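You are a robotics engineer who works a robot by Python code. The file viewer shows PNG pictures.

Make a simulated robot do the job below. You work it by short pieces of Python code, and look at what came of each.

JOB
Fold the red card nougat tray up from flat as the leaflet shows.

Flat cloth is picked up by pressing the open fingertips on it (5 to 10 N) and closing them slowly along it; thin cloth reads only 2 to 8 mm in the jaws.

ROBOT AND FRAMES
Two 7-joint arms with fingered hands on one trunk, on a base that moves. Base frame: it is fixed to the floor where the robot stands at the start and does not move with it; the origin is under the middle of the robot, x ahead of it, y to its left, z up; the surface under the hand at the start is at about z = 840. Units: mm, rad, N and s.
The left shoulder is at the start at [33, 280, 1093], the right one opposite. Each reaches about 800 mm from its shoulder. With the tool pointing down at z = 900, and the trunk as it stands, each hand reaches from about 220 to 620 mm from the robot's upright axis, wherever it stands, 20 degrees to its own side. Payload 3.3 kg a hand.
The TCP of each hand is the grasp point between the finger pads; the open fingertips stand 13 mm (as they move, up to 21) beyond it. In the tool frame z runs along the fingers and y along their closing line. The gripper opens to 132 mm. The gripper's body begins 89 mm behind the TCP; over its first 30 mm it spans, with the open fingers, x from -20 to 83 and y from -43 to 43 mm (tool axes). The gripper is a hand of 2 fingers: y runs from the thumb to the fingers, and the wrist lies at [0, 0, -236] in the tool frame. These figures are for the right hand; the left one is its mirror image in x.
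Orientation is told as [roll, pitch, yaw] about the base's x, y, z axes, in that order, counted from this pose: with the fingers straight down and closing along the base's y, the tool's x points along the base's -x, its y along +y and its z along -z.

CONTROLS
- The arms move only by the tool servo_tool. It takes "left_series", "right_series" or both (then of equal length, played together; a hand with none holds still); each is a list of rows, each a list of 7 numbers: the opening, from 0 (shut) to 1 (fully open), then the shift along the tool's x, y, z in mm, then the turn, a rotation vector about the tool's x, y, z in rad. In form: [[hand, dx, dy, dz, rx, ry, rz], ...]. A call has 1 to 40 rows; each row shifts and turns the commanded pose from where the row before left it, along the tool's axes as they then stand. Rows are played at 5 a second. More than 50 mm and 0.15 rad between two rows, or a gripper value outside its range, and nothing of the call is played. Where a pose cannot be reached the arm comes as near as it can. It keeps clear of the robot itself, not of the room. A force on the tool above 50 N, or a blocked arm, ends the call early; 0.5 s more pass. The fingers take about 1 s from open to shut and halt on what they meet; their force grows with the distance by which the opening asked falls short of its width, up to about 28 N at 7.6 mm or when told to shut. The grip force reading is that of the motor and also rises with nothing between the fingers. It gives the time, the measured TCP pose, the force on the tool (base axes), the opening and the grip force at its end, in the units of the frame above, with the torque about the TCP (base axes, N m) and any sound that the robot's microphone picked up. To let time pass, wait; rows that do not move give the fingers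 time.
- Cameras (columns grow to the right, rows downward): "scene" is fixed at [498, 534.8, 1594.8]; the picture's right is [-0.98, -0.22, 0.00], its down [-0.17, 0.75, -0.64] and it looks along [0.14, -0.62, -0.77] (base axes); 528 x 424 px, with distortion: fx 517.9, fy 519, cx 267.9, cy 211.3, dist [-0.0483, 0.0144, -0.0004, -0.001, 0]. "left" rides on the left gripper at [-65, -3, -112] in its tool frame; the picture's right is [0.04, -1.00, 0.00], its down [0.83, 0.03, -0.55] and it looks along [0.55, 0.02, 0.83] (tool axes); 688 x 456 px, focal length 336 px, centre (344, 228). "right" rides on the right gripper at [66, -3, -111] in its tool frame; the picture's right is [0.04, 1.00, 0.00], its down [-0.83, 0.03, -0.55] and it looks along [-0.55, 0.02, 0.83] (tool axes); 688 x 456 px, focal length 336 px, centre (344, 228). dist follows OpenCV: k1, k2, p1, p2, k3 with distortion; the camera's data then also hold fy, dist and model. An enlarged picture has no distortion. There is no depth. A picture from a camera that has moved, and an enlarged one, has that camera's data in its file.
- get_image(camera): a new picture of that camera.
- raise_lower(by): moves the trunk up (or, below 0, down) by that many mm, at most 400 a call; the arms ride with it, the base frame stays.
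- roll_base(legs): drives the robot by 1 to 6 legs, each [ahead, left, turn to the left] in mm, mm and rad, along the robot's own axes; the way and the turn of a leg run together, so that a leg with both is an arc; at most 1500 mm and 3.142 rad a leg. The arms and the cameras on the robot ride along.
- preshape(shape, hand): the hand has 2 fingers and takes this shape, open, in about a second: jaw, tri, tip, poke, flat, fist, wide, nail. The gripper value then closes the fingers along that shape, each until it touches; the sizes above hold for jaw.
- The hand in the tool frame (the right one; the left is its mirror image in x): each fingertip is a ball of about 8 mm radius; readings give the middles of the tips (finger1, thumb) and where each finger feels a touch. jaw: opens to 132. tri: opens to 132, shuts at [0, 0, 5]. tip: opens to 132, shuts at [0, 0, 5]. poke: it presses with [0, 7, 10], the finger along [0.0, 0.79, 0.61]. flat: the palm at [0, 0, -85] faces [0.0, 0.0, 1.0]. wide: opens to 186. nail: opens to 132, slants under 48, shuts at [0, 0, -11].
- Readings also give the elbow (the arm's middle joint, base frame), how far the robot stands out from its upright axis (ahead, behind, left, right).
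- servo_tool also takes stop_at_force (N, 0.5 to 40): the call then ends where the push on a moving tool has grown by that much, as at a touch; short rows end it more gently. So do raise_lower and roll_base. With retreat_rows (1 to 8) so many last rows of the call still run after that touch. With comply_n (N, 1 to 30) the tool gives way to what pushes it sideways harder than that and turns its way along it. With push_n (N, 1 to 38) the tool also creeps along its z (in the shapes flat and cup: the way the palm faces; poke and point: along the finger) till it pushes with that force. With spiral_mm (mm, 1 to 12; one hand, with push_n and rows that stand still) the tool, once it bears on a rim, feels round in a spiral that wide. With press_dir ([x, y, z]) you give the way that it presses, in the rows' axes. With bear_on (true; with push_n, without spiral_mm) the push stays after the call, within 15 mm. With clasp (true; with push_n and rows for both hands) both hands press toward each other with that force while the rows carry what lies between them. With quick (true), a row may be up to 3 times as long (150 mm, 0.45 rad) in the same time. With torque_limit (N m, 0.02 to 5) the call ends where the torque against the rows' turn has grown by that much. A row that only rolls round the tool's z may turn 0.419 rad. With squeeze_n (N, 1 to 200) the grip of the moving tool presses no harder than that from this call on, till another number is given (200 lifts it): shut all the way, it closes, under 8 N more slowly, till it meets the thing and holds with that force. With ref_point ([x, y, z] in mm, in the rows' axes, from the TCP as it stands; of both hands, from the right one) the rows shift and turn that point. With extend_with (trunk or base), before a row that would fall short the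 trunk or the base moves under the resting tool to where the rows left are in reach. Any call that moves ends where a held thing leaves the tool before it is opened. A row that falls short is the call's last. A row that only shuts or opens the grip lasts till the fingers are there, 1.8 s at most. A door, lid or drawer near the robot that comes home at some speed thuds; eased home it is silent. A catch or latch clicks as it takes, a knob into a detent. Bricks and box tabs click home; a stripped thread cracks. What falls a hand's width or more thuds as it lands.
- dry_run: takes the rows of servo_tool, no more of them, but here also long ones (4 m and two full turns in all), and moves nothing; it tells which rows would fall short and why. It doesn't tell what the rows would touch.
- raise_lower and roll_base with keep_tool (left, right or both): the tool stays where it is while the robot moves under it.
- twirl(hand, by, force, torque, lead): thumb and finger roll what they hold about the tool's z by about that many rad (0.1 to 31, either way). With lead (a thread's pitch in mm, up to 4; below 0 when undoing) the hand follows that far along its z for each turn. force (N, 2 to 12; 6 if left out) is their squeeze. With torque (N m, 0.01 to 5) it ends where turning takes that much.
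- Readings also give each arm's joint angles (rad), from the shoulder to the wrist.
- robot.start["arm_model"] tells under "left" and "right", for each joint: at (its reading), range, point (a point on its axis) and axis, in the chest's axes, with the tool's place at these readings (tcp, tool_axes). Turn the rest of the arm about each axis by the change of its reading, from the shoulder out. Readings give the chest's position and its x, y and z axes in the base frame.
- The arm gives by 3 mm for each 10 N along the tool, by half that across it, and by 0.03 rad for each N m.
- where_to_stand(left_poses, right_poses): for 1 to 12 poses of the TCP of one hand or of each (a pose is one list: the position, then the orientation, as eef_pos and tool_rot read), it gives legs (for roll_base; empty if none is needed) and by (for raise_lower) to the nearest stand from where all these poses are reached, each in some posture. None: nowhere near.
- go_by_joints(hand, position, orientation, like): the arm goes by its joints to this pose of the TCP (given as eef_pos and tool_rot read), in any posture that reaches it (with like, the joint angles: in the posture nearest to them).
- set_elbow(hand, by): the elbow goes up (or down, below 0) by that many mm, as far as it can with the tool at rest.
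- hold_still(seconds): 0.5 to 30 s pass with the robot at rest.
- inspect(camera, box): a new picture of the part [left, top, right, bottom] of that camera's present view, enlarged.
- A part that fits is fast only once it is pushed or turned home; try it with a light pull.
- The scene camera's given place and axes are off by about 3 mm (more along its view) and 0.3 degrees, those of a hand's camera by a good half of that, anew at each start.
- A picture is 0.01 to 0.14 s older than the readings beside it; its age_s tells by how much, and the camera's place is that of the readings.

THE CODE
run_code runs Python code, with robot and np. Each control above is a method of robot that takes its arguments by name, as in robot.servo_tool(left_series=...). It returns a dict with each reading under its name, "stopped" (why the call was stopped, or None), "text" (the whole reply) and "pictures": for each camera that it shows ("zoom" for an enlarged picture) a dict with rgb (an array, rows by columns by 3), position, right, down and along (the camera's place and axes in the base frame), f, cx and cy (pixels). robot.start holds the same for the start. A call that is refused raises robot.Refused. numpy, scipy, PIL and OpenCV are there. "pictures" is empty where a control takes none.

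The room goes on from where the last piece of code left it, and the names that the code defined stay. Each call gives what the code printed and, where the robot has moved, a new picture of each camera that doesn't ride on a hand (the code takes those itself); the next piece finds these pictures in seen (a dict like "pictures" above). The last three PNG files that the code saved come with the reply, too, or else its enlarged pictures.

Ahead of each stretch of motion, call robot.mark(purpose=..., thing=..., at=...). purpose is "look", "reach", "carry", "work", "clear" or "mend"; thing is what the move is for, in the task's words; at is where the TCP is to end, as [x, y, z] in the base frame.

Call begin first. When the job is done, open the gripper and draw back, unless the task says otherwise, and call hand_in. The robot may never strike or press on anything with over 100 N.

Request:
begin()

```text
The code runs in /workdir/runs/start0.
clock: 0.0
left_eef_pos: [379.2, 154.4, 1085.0]
left_tool_rot: [0.0, 0.003, 0.0]
left_contact_force: [-0.2, -0.1, 0.3]
left_ft_torque: [0.03, 0.01, 0.01]
left_opening: 132.0
left_grip_force: 0.1
left_shape: jaw
left_fingertips: [[-0.1, 73.4, 5.1], [-0.8, -74.0, 5.3]]
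left_joint angles: [2.688, 0.054, -2.162, 1.358, -1.459, 1.114, -2.114]
left_elbow: [191.8, 273.0, 1336.6]
right_eef_pos: [389.6, -123.6, 1081.8]
right_tool_rot: [-0.002, 0.002, 0.002]
right_contact_force: [1.1, 0.3, 0.6]
right_ft_torque: [0.01, 0.02, 0.03]
right_opening: 131.8
right_grip_force: 0.0
right_shape: jaw
right_fingertips: [[0.1, 73.8, 4.7], [-0.3, -74.6, 5.8]]
right_joint angles: [2.656, -0.07, -2.201, 1.22, -1.464, 1.168, 0.995]
right_elbow: [199.2, -236.9, 1333.9]
trunk travel left (down, up): [-375.0, 386.0]
robot x, y, heading: [1.1, -2.7, 0.002]
stands out: [471.0, 280.0, 347.0, 340.0]
chest position: [16.7, 0.4, 1093.8]
chest axes: [[0.9977, 0.0, -0.0671], [0.0, 1.0, -0.0002], [0.0671, 0.0002, 0.9977]]
at 0 s; pictures: scene
```

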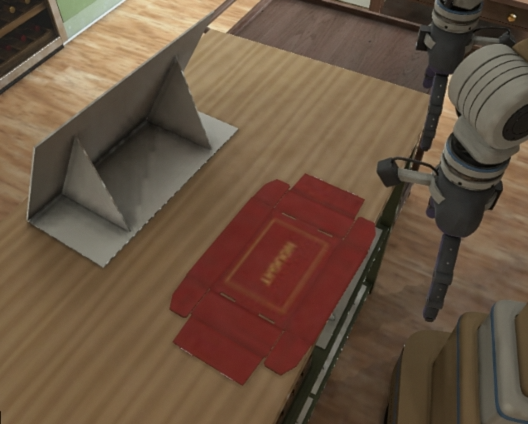

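```python
from PIL import Image
import numpy as np
def save(p, name, s=1):
    im=Image.fromarray(np.asarray(p['rgb']).astype(np.uint8))
    if s!=1: im=im.resize((int(im.width*s),int(im.height*s)),Image.LANCZOS)
    im.save(name)
print(robot.start.keys())
L=robot.get_image(camera='left'); R=robot.get_image(camera='right')
print(L.keys(), L['text'])
save(L['pictures']['left'],'l.png',1.5); save(R['pictures']['right'],'r.png',1.5)
for k,v in L['pictures']['left'].items():
    if k!='rgb': print(k,v)
for k,v in robot.start['pictures']['scene'].items():
    if k!='rgb': print(k,v)
print(robot.start['arm_model'])
```

```text
dict_keys(['stopped', 'text', 'clock', 'left_eef_pos', 'left_tool_rot', 'left_contact_force', 'left_ft_torque', 'left_opening', 'left_grip_force', 'left_shape', 'left_fingertips', 'left_joint angles', 'left_elbow', 'right_eef_pos', 'right_tool_rot', 'right_contact_force', 'right_ft_torque', 'right_opening', 'right_grip_force', 'right_shape', 'right_fingertips', 'right_joint angles', 'right_elbow', 'trunk travel left (down, up)', 'robot x, y, heading', 'stands out', 'chest position', 'chest axes', 'pictures', 'arm_model'])
dict_keys(['stopped', 'text', 'taken', 'pictures']) taken
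position [ 444.5  151.2 1196.3]
right [-4.050e-02 -9.992e-01  3.000e-04]
down [-0.8314  0.0339  0.5546]
along [-0.5541  0.0222 -0.8321]
f 335.7
cx 344.0
cy 228.0
age_s 0.034
position [ 498.   534.8 1594.8]
right [-0.9764 -0.2158  0.    ]
down [-0.1667  0.7542 -0.6351]
along [ 0.1371 -0.6201 -0.7724]
f 517.9
cx 267.9
cy 211.3
fy 519.0
dist [-0.0483  0.0144 -0.0004 -0.001   0.    ]
model radial
age_s 0.021
{'left': {'at': [2.68868, 0.05445, -2.16229, 1.35839, -1.45892, 1.11404, -2.11429], 'range': [[-1.15192, 2.96706], [-0.40143, 2.56563], [-2.56563, 2.56563], [0.03491, 2.51327], [-1.46608, 1.46608], [-2.00713, 2.00713], [-3.00197, 3.00197]], 'point': [[16.0, 213.9, 0.8], [16.0, 280.0, 0.8], [53.9, 284.7, 79.4], [157.0, 272.4, 257.0], [285.1, 120.6, 281.6], [341.5, 153.5, 254.3], [345.3, 153.5, 199.4]], 'axis': [[0.0, -1.0, -0.0002], [-0.9007, -0.0001, 0.4344], [-0.4337, -0.0543, -0.8994], [0.7345, 0.5569, -0.3879], [-0.314, -0.2278, -0.9217], [-0.5159, 0.8559, -0.0358], [-0.0698, -0.0003, 0.9976]], 'slides': [False, False, False, False, False, False, False], 'tcp': [358.0, 153.6, 18.5], 'tool_axes': [[-0.9976, 0.0001, -0.0698], [0.0001, 1.0, 0.0003], [0.0698, 0.0003, -0.9976]]}, 'right': {'at': [2.65604, -0.06894, -2.20034, 1.21981, -1.46503, 1.16832, 0.99449], 'range': [[-1.15192, 2.96706], [-0.40143, 2.56563], [-2.56563, 2.56563], [0.03491, 2.51327], [-1.46608, 1.46608], [-2.00713, 2.00713], [-3.00197, 3.00197]], 'point': [[16.0, -214.4, 0.7], [16.0, -280.4, 0.7], [56.4, -274.4, 77.9], [164.7, -237.6, 249.0], [295.8, -89.0, 275.9], [352.2, -124.5, 252.1], [356.0, -124.5, 197.2]], 'axis': [[0.0, -1.0, -0.0002], [0.8861, 0.0001, -0.4635], [0.4624, 0.0688, 0.884], [-0.735, 0.5873, 0.3388], [0.2637, -0.2127, 0.9409], [0.5436, 0.8385, 0.0372], [0.0695, -0.0008, -0.9976]], 'slides':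 [False, False, False, False, False, False, False], 'tcp': [368.7, -124.7, 16.3], 'tool_axes': [[-0.9976, -0.0001, -0.0695], [0.0, 1.0, -0.0008], [0.0695, -0.0008, -0.9976]]}}
at 0 s; pictures: l.png, r.png
```

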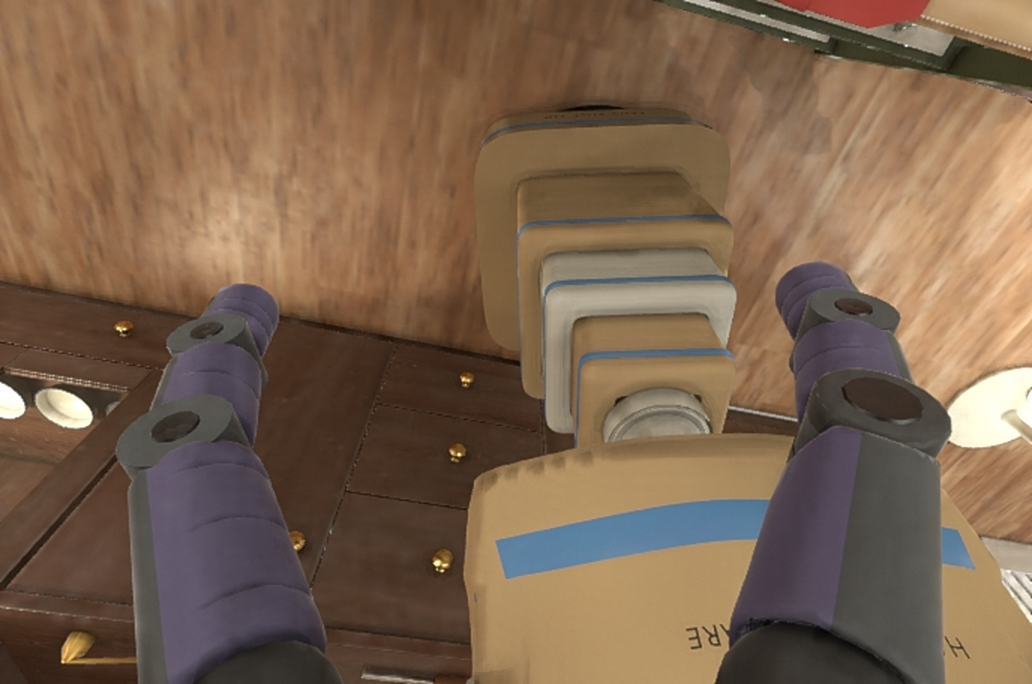

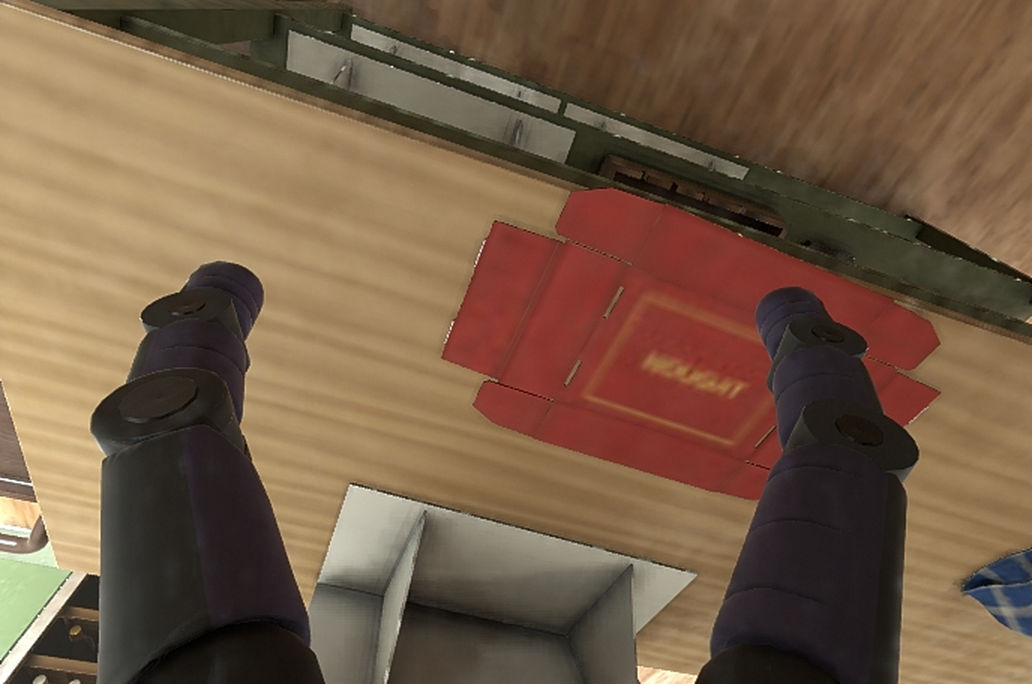

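```python
z=robot.inspect(camera='scene',box=[0,0,264,280]); save(z['pictures']['zoom'],'z1.png')
print(z['pictures']['zoom']['rgb'].shape, {k:v for k,v in z['pictures']['zoom'].items() if k!='rgb'})
z=robot.inspect(camera='scene',box=[150,160,400,400]); save(z['pictures']['zoom'],'z2.png'); zs=z['pictures']['zoom']
z=robot.inspect(camera='right',box=[280,100,650,350]); save(z['pictures']['zoom'],'z3.png'); zr=z['pictures']['zoom']
print(zr['rgb'].shape)
```

```text
(425, 528, 3) {'position': array([ 498. ,  534.8, 1594.8]), 'right': array([-0.9764, -0.2158,  0.    ]), 'down': array([-0.1667,  0.7542, -0.6351]), 'along': array([ 0.1371, -0.6201, -0.7724]), 'f': 775.2, 'cx': 407.6, 'cy': 321.0, 'age_s': 0.021}
(456, 688, 3)
at 0 s; pictures: z1.png, z2.png, z3.png
```

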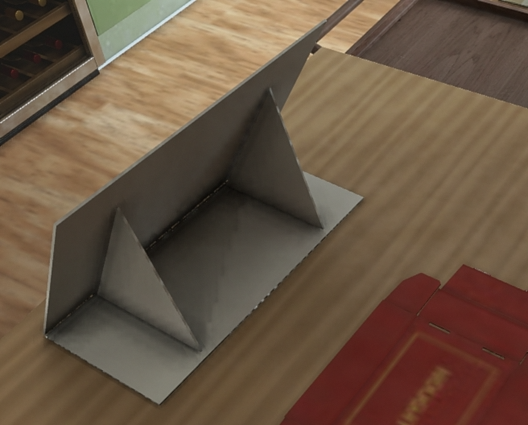

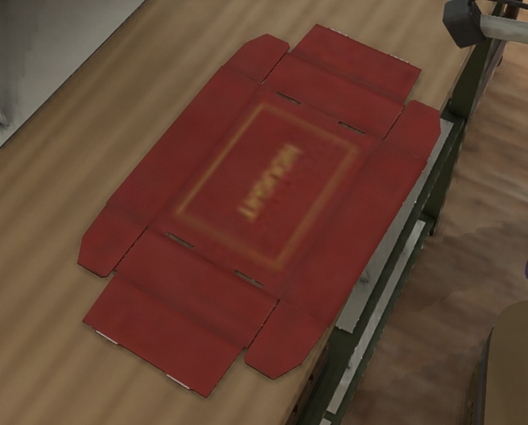

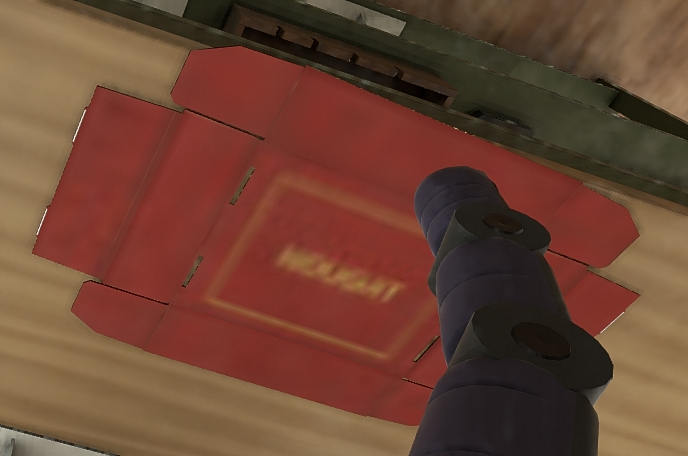

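```python
import cv2
def ray(p,u,v):
    if 'dist' in p and p.get('dist') is not None:
        K=np.array([[p['f'],0,p['cx']],[0,p.get('fy',p['f']),p['cy']],[0,0,1]])
        x,y=cv2.undistortPoints(np.array([[[u,v]]],float),K,np.array(p['dist']))[0,0]
    else:
        x,y=(u-p['cx'])/p['f'],(v-p['cy'])/p['f']
    d=np.array(p['along'])+x*np.array(p['right'])+y*np.array(p['down'])
    return np.array(p['position'],float),d/np.linalg.norm(d)
def onz(p,u,v,z=840):
    o,d=ray(p,u,v); return o+d*(z-o[2])/d[2]
def proj(p,P):
    P=np.atleast_2d(P)-np.array(p['position']); 
    c=np.stack([P@np.array(p['right']),P@np.array(p['down']),P@np.array(p['along'])],1)
    if 'dist' in p and p.get('dist') is not None:
        K=np.array([[p['f'],0,p['cx']],[0,p.get('fy',p['f']),p['cy']],[0,0,1]])
        return cv2.projectPoints(c,np.zeros(3),np.zeros(3),K,np.array(p['dist']))[0][:,0]
    return np.stack([p['cx']+p['f']*c[:,0]/c[:,2],p['cy']+p['f']*c[:,1]/c[:,2]],1)
def tri(obs):
    A=np.zeros((3,3));b=np.zeros(3);rs=[]
    for p,u,v in obs:
        o,d=ray(p,u,v);M=np.eye(3)-np.outer(d,d);A+=M;b+=M@o;rs.append((o,M))
    X=np.linalg.solve(A,b)
    return X,[round(float(np.linalg.norm(M@(X-o))),1) for o,M in rs]
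np.set_printoptions(precision=1,suppress=True)
S=robot.start['pictures']['scene']; Rp=R['pictures']['right']
print('flap corners')
print(tri([(zs,317,24),(zr,33,253)]))
print(tri([(zs,421,69),(zr,97,86)]))
print(tri([(zs,209,397),(zr,640,294)]))
print(tri([(zs,277,379),(zr,639,236)]))
print('stand')
print(tri([(S,104,266),(Rp,697/1.5,574/1.5)]))
print(tri([(S,238,129),(Rp,351/1.5,484/1.5)]))
for uv in [(27,218),(104,266),(238,129),(130,231),(211,148),(60,193),(148,120)]: print(uv,onz(S,*uv))
print('table edge')
for uv in [(0,0),(300,95),(570,190),(1030,338)]: print(onz(Rp,uv[0]/1.5,uv[1]/1.5))
for uv in [(276,424),(310,350),(390,200),(430,95),(210,29),(0,238)]: print(onz(S,*uv))
# top view
def topview(p,x0,x1,y0,y1,res=1.0,z=840):
    xs=np.arange(x1,x0,-res); ys=np.arange(y1,y0,-res)
    X,Y=np.meshgrid(xs,ys,indexing='ij')
    P=np.stack([X.ravel(),Y.ravel(),np.full(X.size,z)],1)
    uv=proj(p,P).reshape(len(xs),len(ys),2).astype(np.float32)
    return cv2.remap(np.asarray(p['rgb']).astype(np.uint8),uv[...,0],uv[...,1],cv2.INTER_CUBIC)
Image.fromarray(topview(S,200,1100,-600,450,1.2)).save('t1.png')
Image.fromarray(topview(Rp,200,1100,-600,450,1.2)).save('t2.png')
```

```text
flap corners
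(array([ 578. , -179.8,  841.5]), [1.8, 1.8])
(array([ 454.8, -137. ,  842.3]), [2.5, 2.5])
(array([593.3, 263.9, 843.9]), [0.6, 0.6])
(array([541.7, 236.4, 844.9]), [0.4, 0.4])
stand
(array([881.2, 114.2, 844. ]), [1.2, 1.2])
(array([ 744.3, -281. ,  839.4]), [1.7, 1.7])
(27, 218) [1071.3   42.7  840. ]
(104, 266) [884.3 110.9 840. ]
(238, 129) [ 745.2 -282.7  840. ]
(130, 231) [868.9  29.1 840. ]
(211, 148) [ 785.6 -213.   840. ]
(60, 193) [1039.   -28.5  840. ]
(148, 120) [ 947.5 -268.9  840. ]
table edge
[ 332.6 -425.   840. ]
[ 375.8 -260.8  840. ]
[428.7 -83.4 840. ]
[536.1 313.5 840. ]
[536.4 307.4 840. ]
[508.1 186.3 840. ]
[ 408.2 -149.4  840. ]
[ 338.  -495.2  840. ]
[ 919.  -652.8  840. ]
[1096.7   96.3  840. ]
at 0 s; pictures: t1.png, t2.png
```

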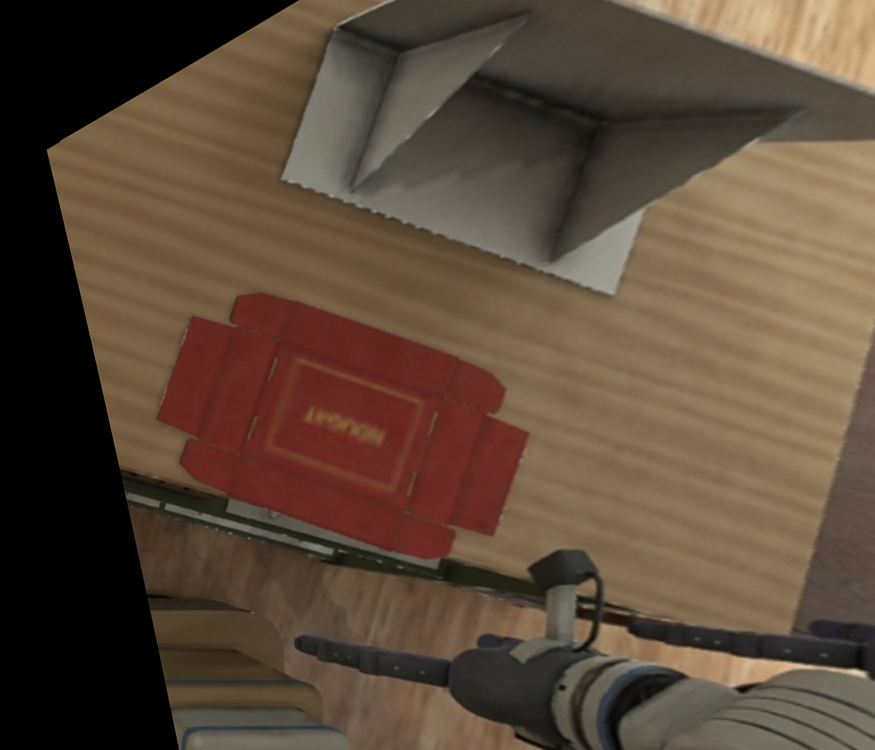

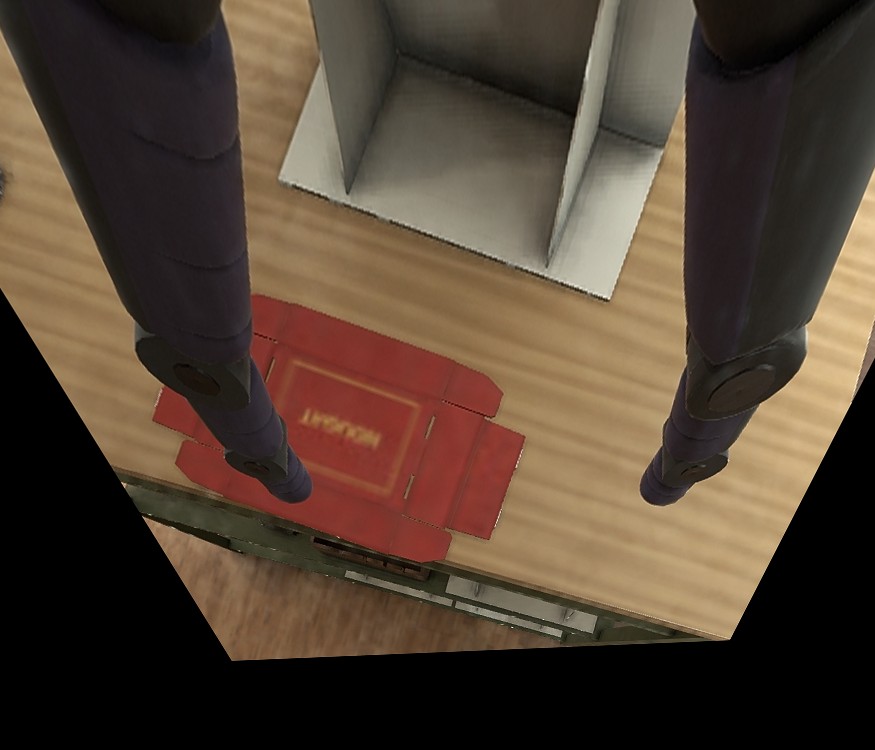

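```python
def onplane(p,u,v,P0,n):
    o,d=ray(p,u,v); return o+d*((np.array(P0)-o)@n)/(d@n)
a=np.array([884.3-745.2,110.9+282.7,0]);a/=np.linalg.norm(a); print(a*1000,np.degrees(np.arctan2(a[0],a[1])))
z=robot.inspect(camera='scene',box=[0,100,160,280]); save(z['pictures']['zoom'],'z1.png',1.5); za=z['pictures']['zoom']
print(onplane(S,35,147,[884.3,110.9,840],a), onplane(S,27,218,[884.3,110.9,840],a))
print(onplane(S,77,137,[868.9,29.1,840],a), onplane(S,176,57,[785.6,-213,840],a))
z=robot.inspect(camera='scene',box=[130,0,330,130]); save(z['pictures']['zoom'],'z2.png',1.5)
z=robot.inspect(camera='right',box=[150,300,688,456]); save(z['pictures']['zoom'],'z3.png',1.5)
Lp=L['pictures']['left']
for zz in (0,150,250,350): print(onz(Lp,600/1.5,110/1.5,zz),onz(Lp,480/1.5,140/1.5,zz),onz(Lp,730/1.5,140/1.5,zz))
```

```text
[333.2 942.9   0. ] 19.463635894699983
[ 925.2   96.4 1102. ] [1067.2   46.3  845.4]
[ 920.6   10.8 1044.8] [ 841.3 -232.7 1040.7]
[248.9 -24.9   0. ] [197.6 242.    0. ] [ 174.7 -320.8    0. ]
[273.4  -2.8 150. ] [228.5 230.6 150. ] [ 208.5 -261.6  150. ]
[289.8  11.9 250. ] [249.2 223.  250. ] [ 231.1 -222.2  250. ]
[306.1  26.6 350. ] [269.8 215.4 350. ] [ 253.6 -182.7  350. ]
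at 0 s; pictures: z1.png, z2.png, z3.png
```

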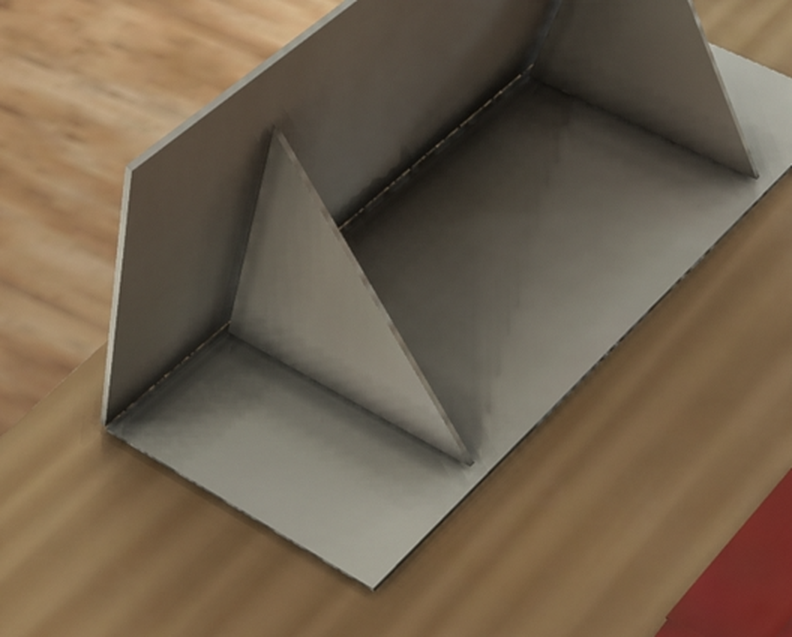

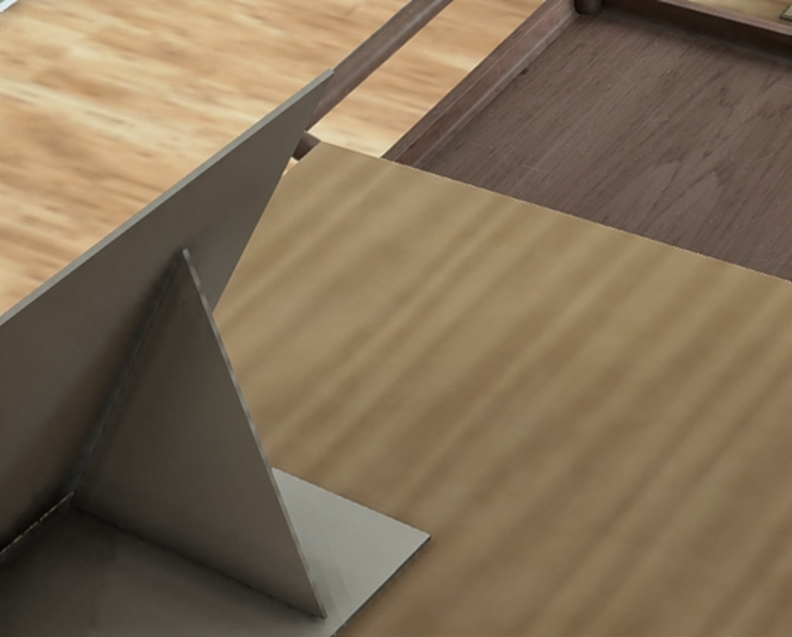

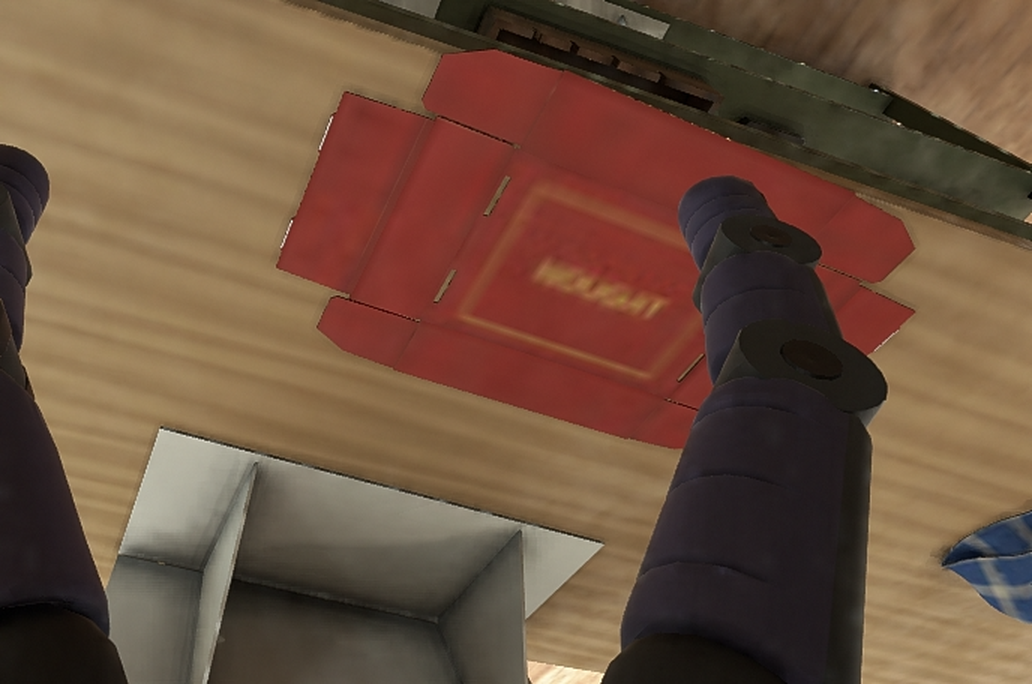

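```python
def rect(p,C,ang,hw,hh,res=0.5,z=841.5,grid=20):
    # picture: up = forward (u axis), left = +v
    u=np.array([np.cos(ang),np.sin(ang),0]); v=np.array([-np.sin(ang),np.cos(ang),0])
    us=np.arange(hh,-hh,-res); vs=np.arange(hw,-hw,-res)
    U,V=np.meshgrid(us,vs,indexing='ij')
    P=np.array([C[0],C[1],z])+U.reshape(-1,1)*u+V.reshape(-1,1)*v
    uv=proj(p,P).reshape(len(us),len(vs),2).astype(np.float32)
    im=cv2.remap(np.asarray(p['rgb']).astype(np.uint8),uv[...,0],uv[...,1],cv2.INTER_CUBIC)
    if grid:
        for g in range(-int(hw//grid)*grid,int(hw)+1,grid):
            x=int(round((hw-g)/res)); cv2.line(im,(x,0),(x,8),(255,255,0),1); cv2.putText(im,str(g),(x-12,20),0,0.33,(255,255,255),1)
        for g in range(-int(hh//grid)*grid,int(hh)+1,grid):
            y=int(round((hh-g)/res)); cv2.line(im,(0,y),(8,y),(255,255,0),1); cv2.putText(im,str(g),(10,y+4),0,0.33,(255,255,255),1)
    return im
C=np.array([586.,42.]); ang=np.radians(-19.3)
def enh(im):
    g=im[...,0].astype(float); m=cv2.GaussianBlur(g,(0,0),8); return np.clip(128+8*(cv2.GaussianBlur(g,(0,0),1)-m),0,255).astype(np.uint8)
i1=rect(zs,C,ang,240,140,0.4); i2=rect(zr,C,ang,240,140,0.4)
Image.fromarray(i1).save('t1.png'); Image.fromarray(i2).save('t2.png'); Image.fromarray(enh(i2)).save('t3.png')
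```

```text
at 0 s; pictures: t1.png, t2.png, t3.png
```

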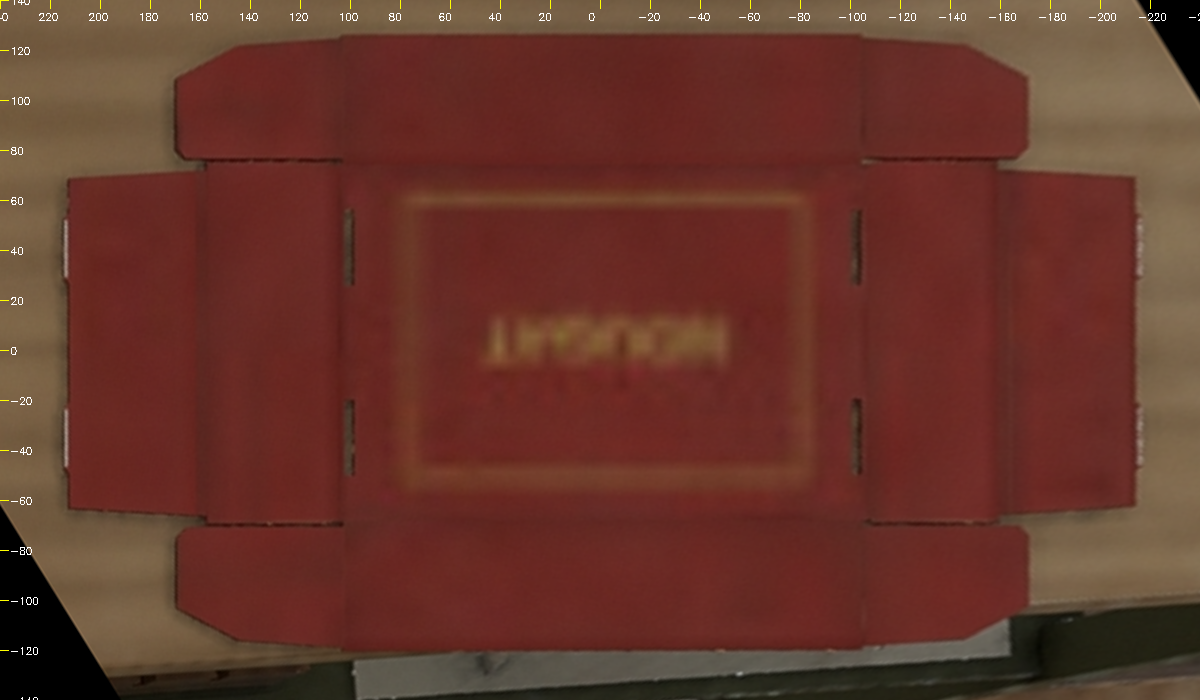

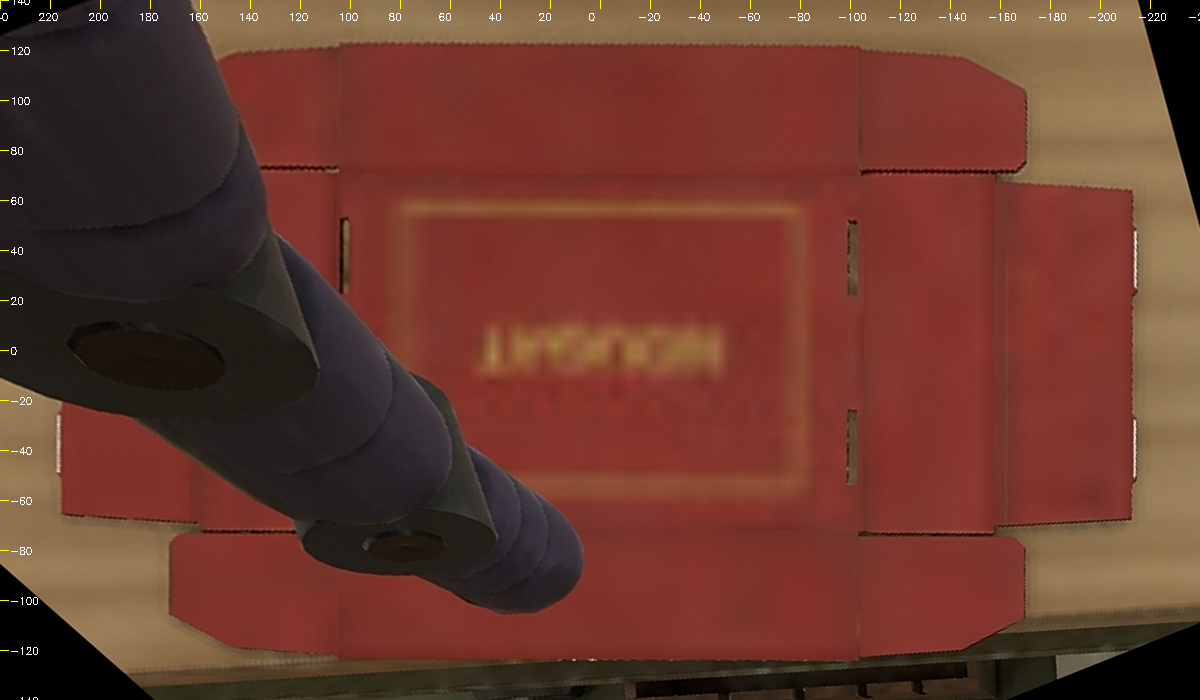

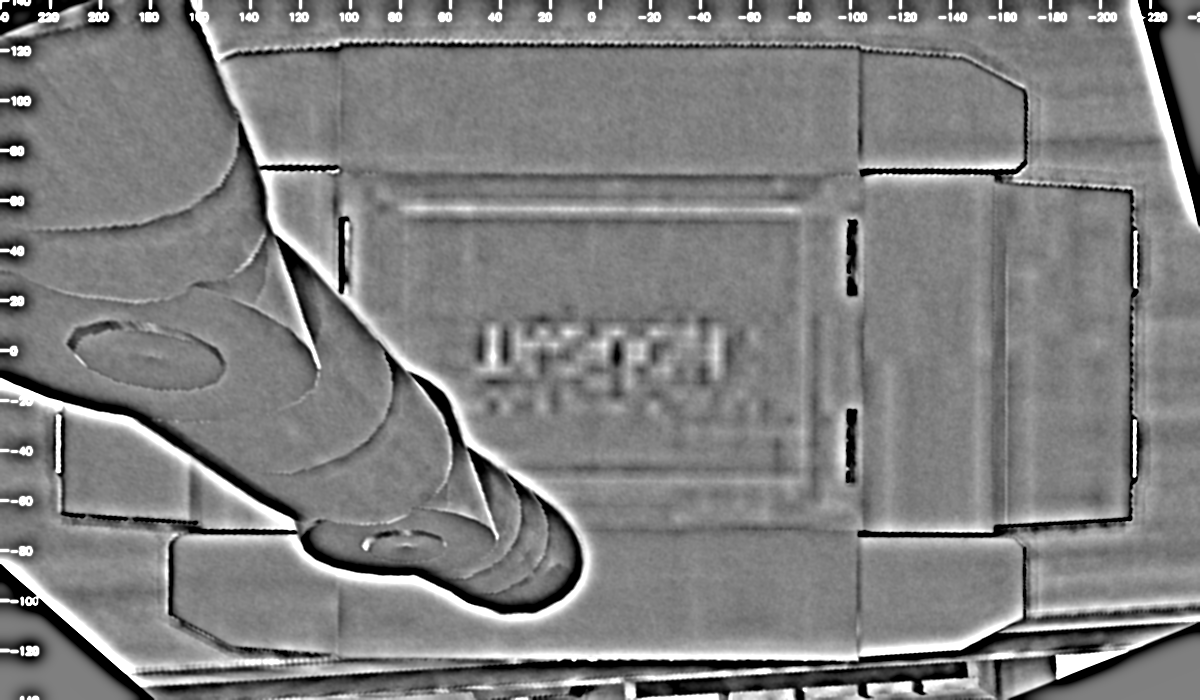

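```python
z=robot.inspect(camera='right',box=[60,0,420,150]); save(z['pictures']['zoom'],'z1.png',1.5)
z=robot.inspect(camera='right',box=[380,80,688,240]); save(z['pictures']['zoom'],'z2.png',1.5)
z=robot.inspect(camera='scene',box=[270,180,440,424]); save(z['pictures']['zoom'],'z3.png',1.5)
e0=np.array([428.7,-83.4,840]); en=np.array([np.cos(np.radians(-15)),np.sin(np.radians(-15)),0])
for uv in [(350,5),(860,200),(1030,285),(915,215)]:
    P=onz(Rp,uv[0]/1.5,uv[1]/1.5,0); print(P,(P-e0)@en)
for uv in [(660,0),(820,55),(1030,95)]:
    P=onz(Lp,uv[0]/1.5,uv[1]/1.5,0); print('L',P,(P-e0)@en)
print(e0@en)
import inspect as _i
print([m for m in dir(robot) if not m.startswith('_')])
```

```text
[ 332.4 -453.     0. ] 2.6708976574575587
[672.5 712.7   0. ] 29.411474267560862
[ 877.1 1256.4    0. ] 86.3377295763579
[703.2 861.9   0. ] 20.488859069772644
L [ 443.5 -132.4    0. ] 26.98233912468609
L [ 335.4 -474.4    0. ] 11.083389027422868
L [ 241.2 -948.1    0. ] 42.65908273407797
435.6779100916738
['Refused', 'start']
at 0 s; pictures: z1.png, z2.png, z3.png
```

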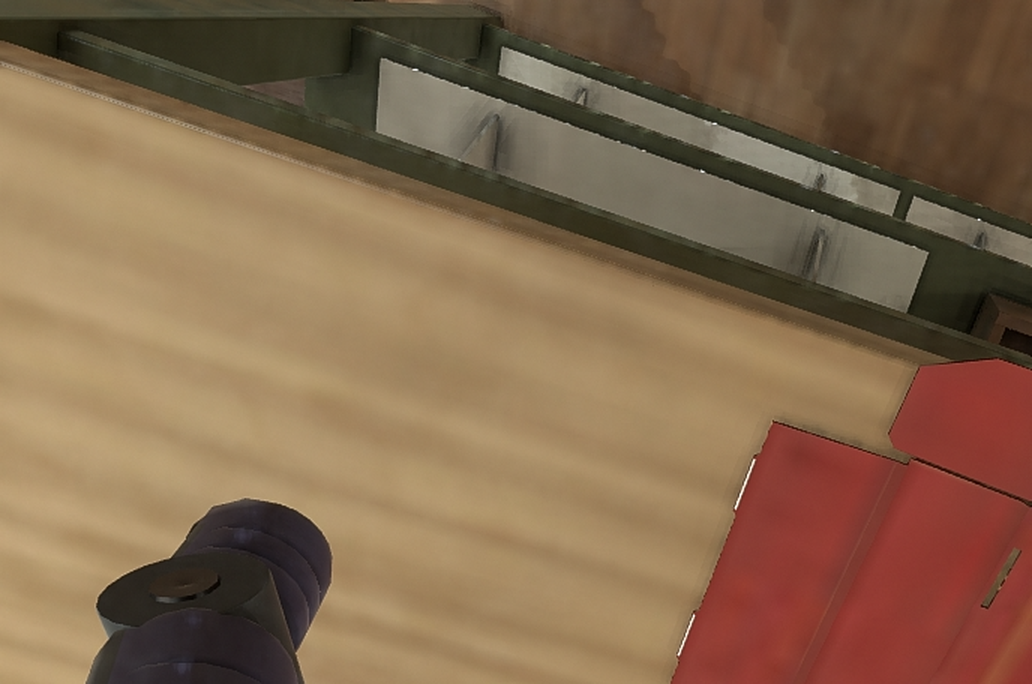

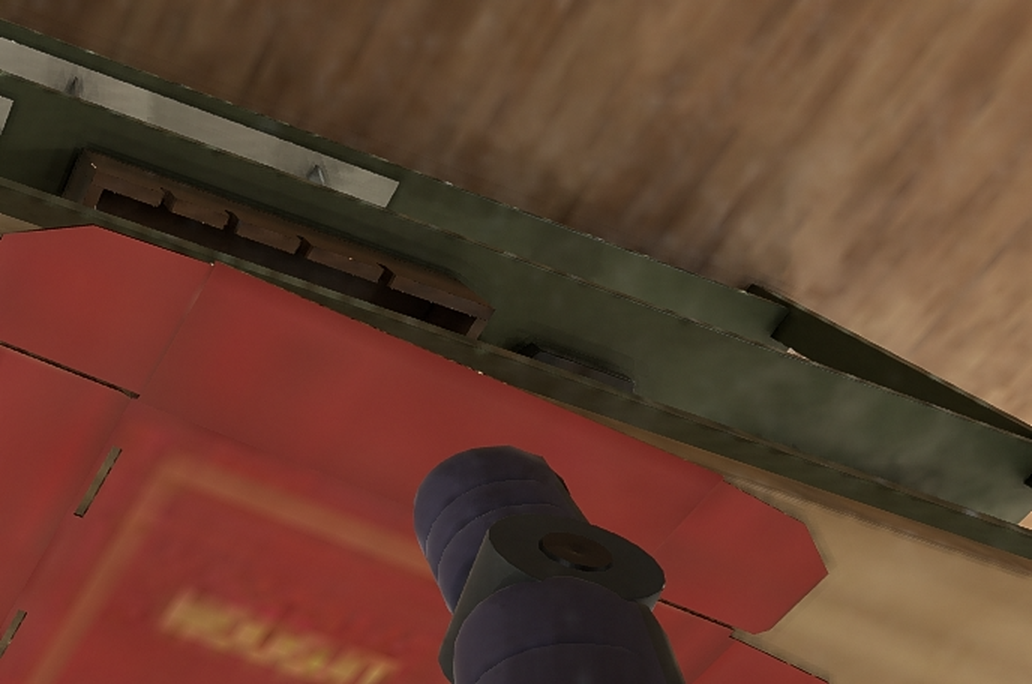

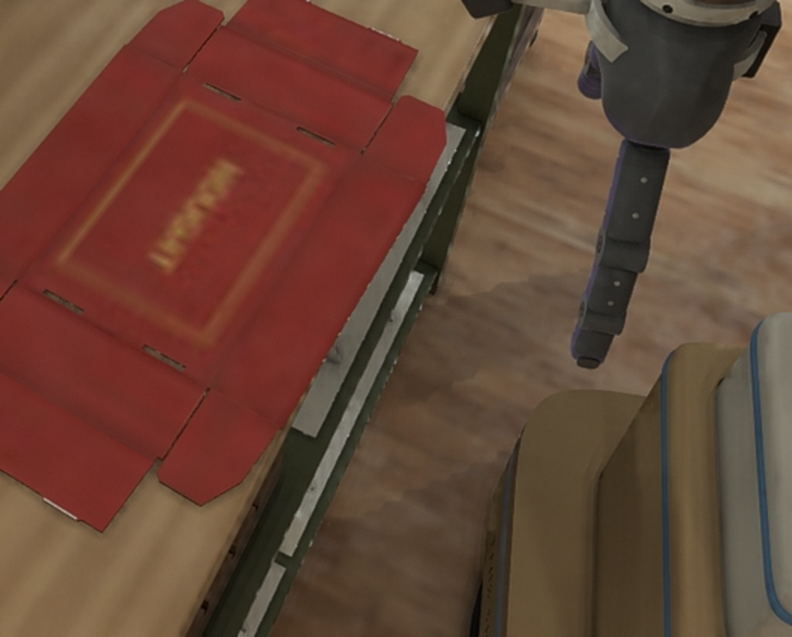

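```python
z=robot.inspect(camera='scene',box=[400,250,488,330]); save(z['pictures']['zoom'],'z1.png',1.6)
z=robot.inspect(camera='left',box=[480,160,620,260]); save(z['pictures']['zoom'],'z2.png',1.3)
z=robot.inspect(camera='scene',box=[370,0,528,330]); save(z['pictures']['zoom'],'z3.png',2)
```

```text
at 0 s; pictures: z1.png, z2.png, z3.png
```

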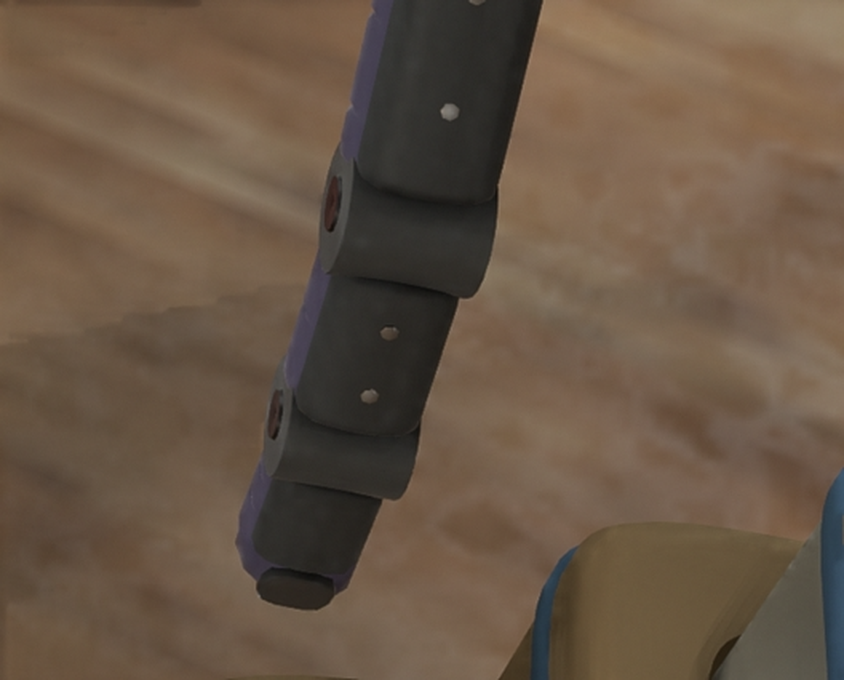

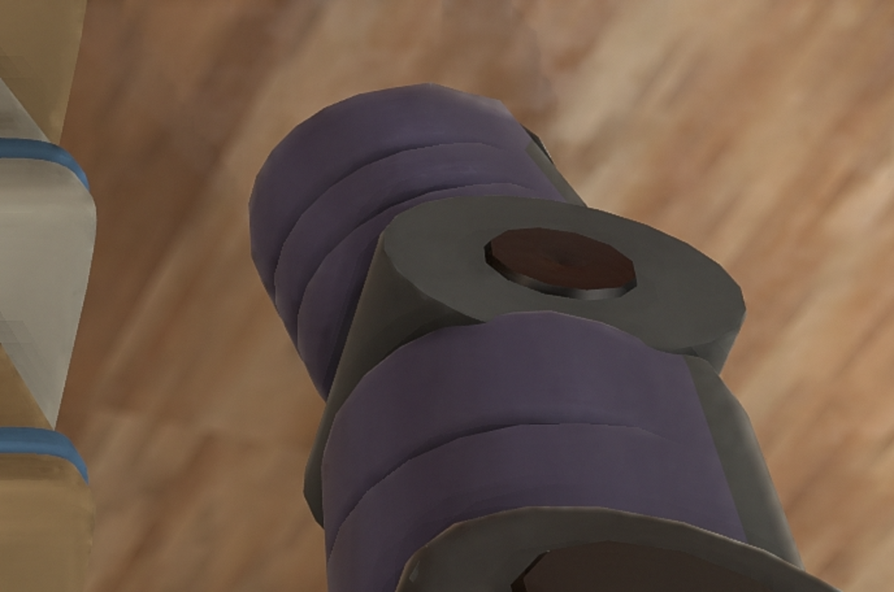

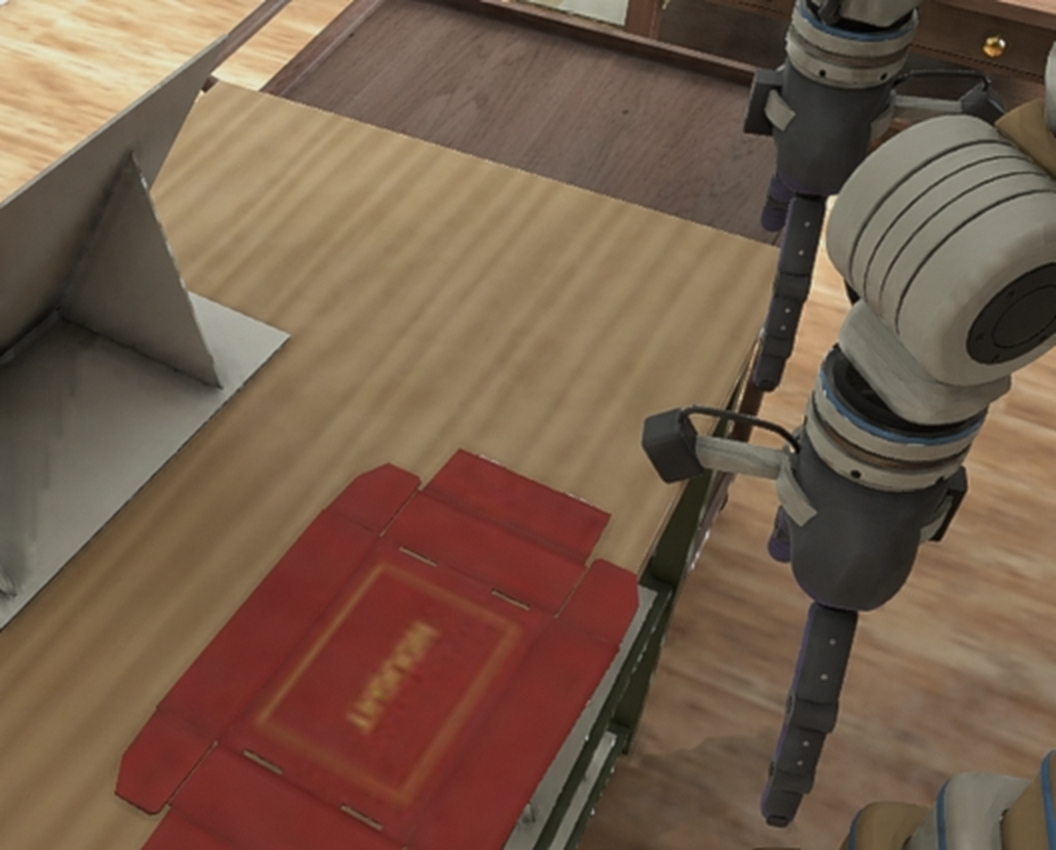

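```python
from scipy.spatial.transform import Rotation as Ro, Slerp
from scipy.optimize import least_squares
R0=np.diag([-1.,1,-1])
def rpy2R(r): return Ro.from_euler('xyz',r).as_matrix()@R0
def R2rpy(Rm): return Ro.from_matrix(Rm@R0.T).as_euler('xyz')
st=dict(robot.start)
def pose(h,s=None):
    s=s or st
    return np.array(s[h+'_eef_pos'],float),rpy2R(s[h+'_tool_rot'])
AM=robot.start['arm_model']
def fk(h,q,full=False):
    m=AM[h]; Rm=np.eye(3); t=np.zeros(3); pts=[]
    for i in range(7):
        ax=np.array(m['axis'][i]); ax=ax/np.linalg.norm(ax); p=np.array(m['point'][i])
        pts.append(Rm@p+t)
        Ri=Ro.from_rotvec(ax*(q[i]-m['at'][i])).as_matrix()
        t=t+Rm@(p-Ri@p); Rm=Rm@Ri
    P=Rm@np.array(m['tcp'])+t; RR=Rm@np.array(m['tool_axes']).T
    return (P,RR,pts) if full else (P,RR)
def chest(s=None):
    s=s or st
    return np.array(s['chest position'],float),np.array(s['chest axes'],float).T
def ik(h,P,Rm,ch=None,q0=None,tries=1):
    cp,cR=ch or chest()
    Pl=cR.T@(P-cp); Rl=cR.T@Rm
    lo,hi=np.array(AM[h]['range']).T
    best=None
    for k in range(tries):
        qq=np.array(q0 if q0 is not None else st[h+'_joint angles'],float) if k==0 else np.random.uniform(lo,hi)
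        qq=np.clip(qq,lo+1e-3,hi-1e-3); qr=qq.copy()
        def f(q):
            p,r=fk(h,q); return np.r_[p-Pl,200*Ro.from_matrix(r@Rl.T).as_rotvec(),0.3*(q-qr)]
        s=least_squares(f,qq,bounds=(lo,hi),max_nfev=60)
        e=np.linalg.norm(s.fun[:6])
        if best is None or e<best[1]: best=(s.x,e)
        if e<1: break
    return best
cp,cR=chest()
for h in ('left','right'):
    p,r=fk(h,st[h+'_joint angles']); print(cp+cR@p,st[h+'_eef_pos'],R2rpy(cR@r)*1000)
def Rz(a): return Ro.from_rotvec([0,0,a]).as_matrix()
# stand: 105 along, 192 lateral in the table's frame
hd=np.radians(-16); B=Rz(np.radians(-15))@np.array([100,192,0]); print(B)
ch=(B+Rz(hd)@np.array([16.7,0,1093.8+380]),Rz(hd)@cR)
n=np.array([.817,-.288,.5]); LC=np.array([926,-126,972.])
from scipy.optimize import minimize
lo,hi=np.array(AM['left']['range']).T
def camof(q):
    p,r=fk('left',q); p=ch[0]+ch[1]@p; r=ch[1]@r
    return p,r,p+r@np.array([-65,-3,-112])
def cost(q):
    p,r,c=camof(q); d=LC-c; dist=np.linalg.norm(d); hh=-(d@n)
    dl=r.T@d/dist
    want=np.array([np.sin(np.radians(52)),0,np.cos(np.radians(52))])
    return -hh/dist**2*1e4+20*np.sum((dl-want)**2)+0.002*np.sum((q-np.array(st['left_joint angles']))**2)
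lo2=lo+0.08; lo2[3]=0.35
res=minimize(cost,np.clip(st['left_joint angles'],lo2,hi-.08),bounds=list(zip(lo2,hi-.08)))
np.set_printoptions(precision=2,suppress=True)
p,r,c=camof(res.x); print(res.x,res.fun,p,R2rpy(r),c,(c-LC)@n,np.linalg.norm(c-LC))
Plook,Rlook=p,r
```

```text
[ 375.1  153.8 1088. ] [379.2, 154.4, 1085.0] [ 0.1 -2.3 -0. ]
[ 385.8 -124.2 1085.1] [389.6, -123.6, 1081.8] [-2.2 -2.8  0.6]
[146.3 159.6   0. ]
[ 1.78 -0.13 -2.49  0.35 -0.12  0.2  -1.92] -4.8274040415095225 [ 924.01   20.2  1386.75] [-0.67 -1.09  0.08] [ 869.28   82.93 1485.99] 150.4808702580281 557.7178920222109
at 0 s; pictures: none, as the robot has not moved
```

```python
def upd(r):
    global st
    for k,v in r.items():
        if k not in('pictures','text'): st[k]=v
    return r
def show(r,hs=('left','right')):
    print('t',r.get('clock'),'stopped:',r['stopped'])
    for h in hs:
        print(h,np.array(r[h+'_eef_pos']),np.array(r[h+'_tool_rot']),'F',np.array(r[h+'_contact_force']),'open',r[h+'_opening'],'g',r[h+'_grip_force'])
th=hd-0.002; d=B[:2]-np.array([1.1,-2.7]); v=Rz(-th/2-0.002)[:2,:2]@d/(np.sin(th/2)/(th/2))
pe=B+Rz(hd)@np.array([378,157,1085.])
robot.mark(purpose='look',thing='leaflet',at=[float(x) for x in Plook])
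r=upd(robot.roll_base(legs=[[float(v[0]),float(v[1]),float(th)]])); print(r['text'])
r=upd(robot.raise_lower(by=375)); print(r['text'])
```

```text
clock: 2.3
left_eef_pos: [553.4, 208.4, 1084.2]
left_tool_rot: [0.0, 0.001, -0.278]
left_contact_force: [0.3, 0.4, -0.1]
left_ft_torque: [0.04, -0.02, -0.03]
left_opening: 132.0
left_grip_force: 0.1
left_shape: jaw
left_fingertips: [[-0.1, 73.4, 5.1], [-0.8, -74.0, 5.3]]
left_joint angles: [2.688, 0.054, -2.162, 1.358, -1.459, 1.115, -2.115]
left_elbow: [411.3, 375.9, 1339.6]
right_eef_pos: [487.8, -62.4, 1082.0]
right_tool_rot: [-0.001, 0.002, -0.276]
right_contact_force: [-1.1, -0.8, -0.3]
right_ft_torque: [0.05, 0.03, 0.02]
right_opening: 131.8
right_grip_force: 0.0
right_shape: jaw
right_fingertips: [[0.1, 73.8, 4.7], [-0.3, -74.6, 5.8]]
right_joint angles: [2.656, -0.072, -2.204, 1.218, -1.466, 1.173, 0.991]
right_elbow: [272.1, -119.9, 1330.1]
trunk travel left (down, up): [-375.0, 386.0]
robot x, y, heading: [146.8, 163.4, -0.273]
stands out: [471.0, 293.0, 346.0, 340.0]
chest position: [164.4, 159.6, 1094.0]
chest axes: [[0.9595, -0.2738, -0.0669], [0.2744, 0.9616, -0.0001], [0.0644, -0.0183, 0.9978]]
clock: 7.3
left_eef_pos: [555.0, 207.8, 1459.6]
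left_tool_rot: [0.0, 0.001, -0.278]
left_contact_force: [-0.3, 0.6, -0.8]
left_ft_torque: [-0.01, -0.01, -0.02]
left_opening: 132.0
left_grip_force: 0.0
left_shape: jaw
left_fingertips: [[-0.1, 73.4, 5.1], [-0.8, -74.0, 5.3]]
left_joint angles: [2.709, 0.003, -2.386, 1.412, -1.079, 1.236, -1.92]
left_elbow: [374.1, 371.5, 1725.6]
right_eef_pos: [488.3, -62.3, 1457.8]
right_tool_rot: [-0.001, 0.002, -0.276]
right_contact_force: [0.1, 0.5, -0.1]
right_ft_torque: [-0.03, -0.01, 0.0]
right_opening: 131.8
right_grip_force: 0.1
right_shape: jaw
right_fingertips: [[0.1, 73.8, 4.7], [-0.3, -74.6, 5.8]]
right_joint angles: [2.573, -0.127, -2.29, 1.127, -1.468, 1.227, 0.915]
right_elbow: [268.3, -101.5, 1699.5]
trunk travel left (down, up): [-750.0, 11.0]
robot x, y, heading: [146.7, 163.3, -0.273]
stands out: [471.0, 293.0, 344.0, 338.0]
chest position: [152.3, 163.8, 1469.0]
chest axes: [[0.9616, -0.2744, -0.0031], [0.2744, 0.9616, -0.0002], [0.003, -0.0007, 1.0]]
at 7 s; pictures: scene
```

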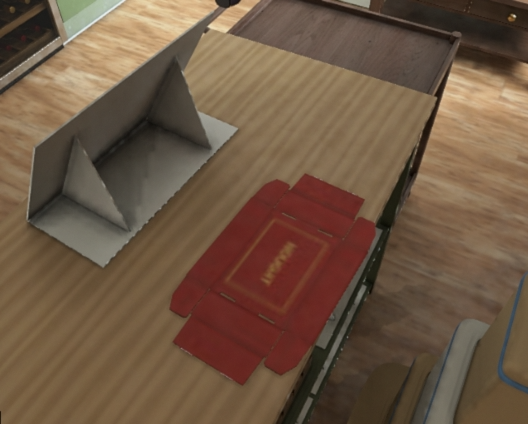

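```python
def torows(P0,Rm0,seq):
    rows=[];P,Rm=np.array(P0,float),Rm0
    for (P1,R1,o) in seq:
        d=Rm.T@(np.array(P1)-P); w=Ro.from_matrix(Rm.T@R1).as_rotvec()
        rows.append([float(np.clip(o,0,1))]+[float(x) for x in d]+[float(x) for x in w]); P,Rm=np.array(P1,float),R1
    return rows
def seg(P0,Ra,o0,P1,Rb,o1,n=None,v=35,w=0.12,ease=True):
    P0=np.array(P0,float);P1=np.array(P1,float)
    rv=Ro.from_matrix(Ra.T@Rb).as_rotvec()
    if n is None: n=int(max(1,np.ceil(max(np.linalg.norm(P1-P0)/v,np.linalg.norm(rv)/w)*(1.2 if ease else 1))))
    out=[]
    for i in range(1,n+1):
        s=i/n
        if ease: s=s-0.35*np.sin(2*np.pi*s)/(2*np.pi)
        out.append((P0+s*(P1-P0),Ra@Ro.from_rotvec(rv*s).as_matrix(),o0+s*(o1-o0)))
    return out
ch=chest()
res=minimize(cost,res.x,bounds=list(zip(lo2,hi-.08)))
p,r,c=camof(res.x); print(res.x,res.fun,p,R2rpy(r),c,(c-LC)@n,np.linalg.norm(c-LC))
Plook,Rlook=p-np.array([8,-4,0]),r
P0,Ra=pose('left')
rows=torows(P0,Ra,seg(P0,Ra,1,Plook,Rlook,1))
print(len(rows)); print(robot.dry_run(left_series=rows)['text'])
Rp2=robot.get_image(camera='right')['pictures']['right']; save(Rp2,'r.png',1.5)
```

```text
[ 1.74 -0.12 -2.49  0.35 -0.12  0.22 -1.91] -4.404577227631023 [ 916.72   32.1  1403.28] [-0.69 -1.1   0.1 ] [ 860.49   95.79 1501.06] 147.13606532257558 577.3973674275328
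14
every row is in reach
left fingertips at the last pose, as now bent (base frame): [[947.0, 95.0, 1382.0], [874.0, -28.0, 1425.0]]
at 7 s; pictures: scene, r.png
```

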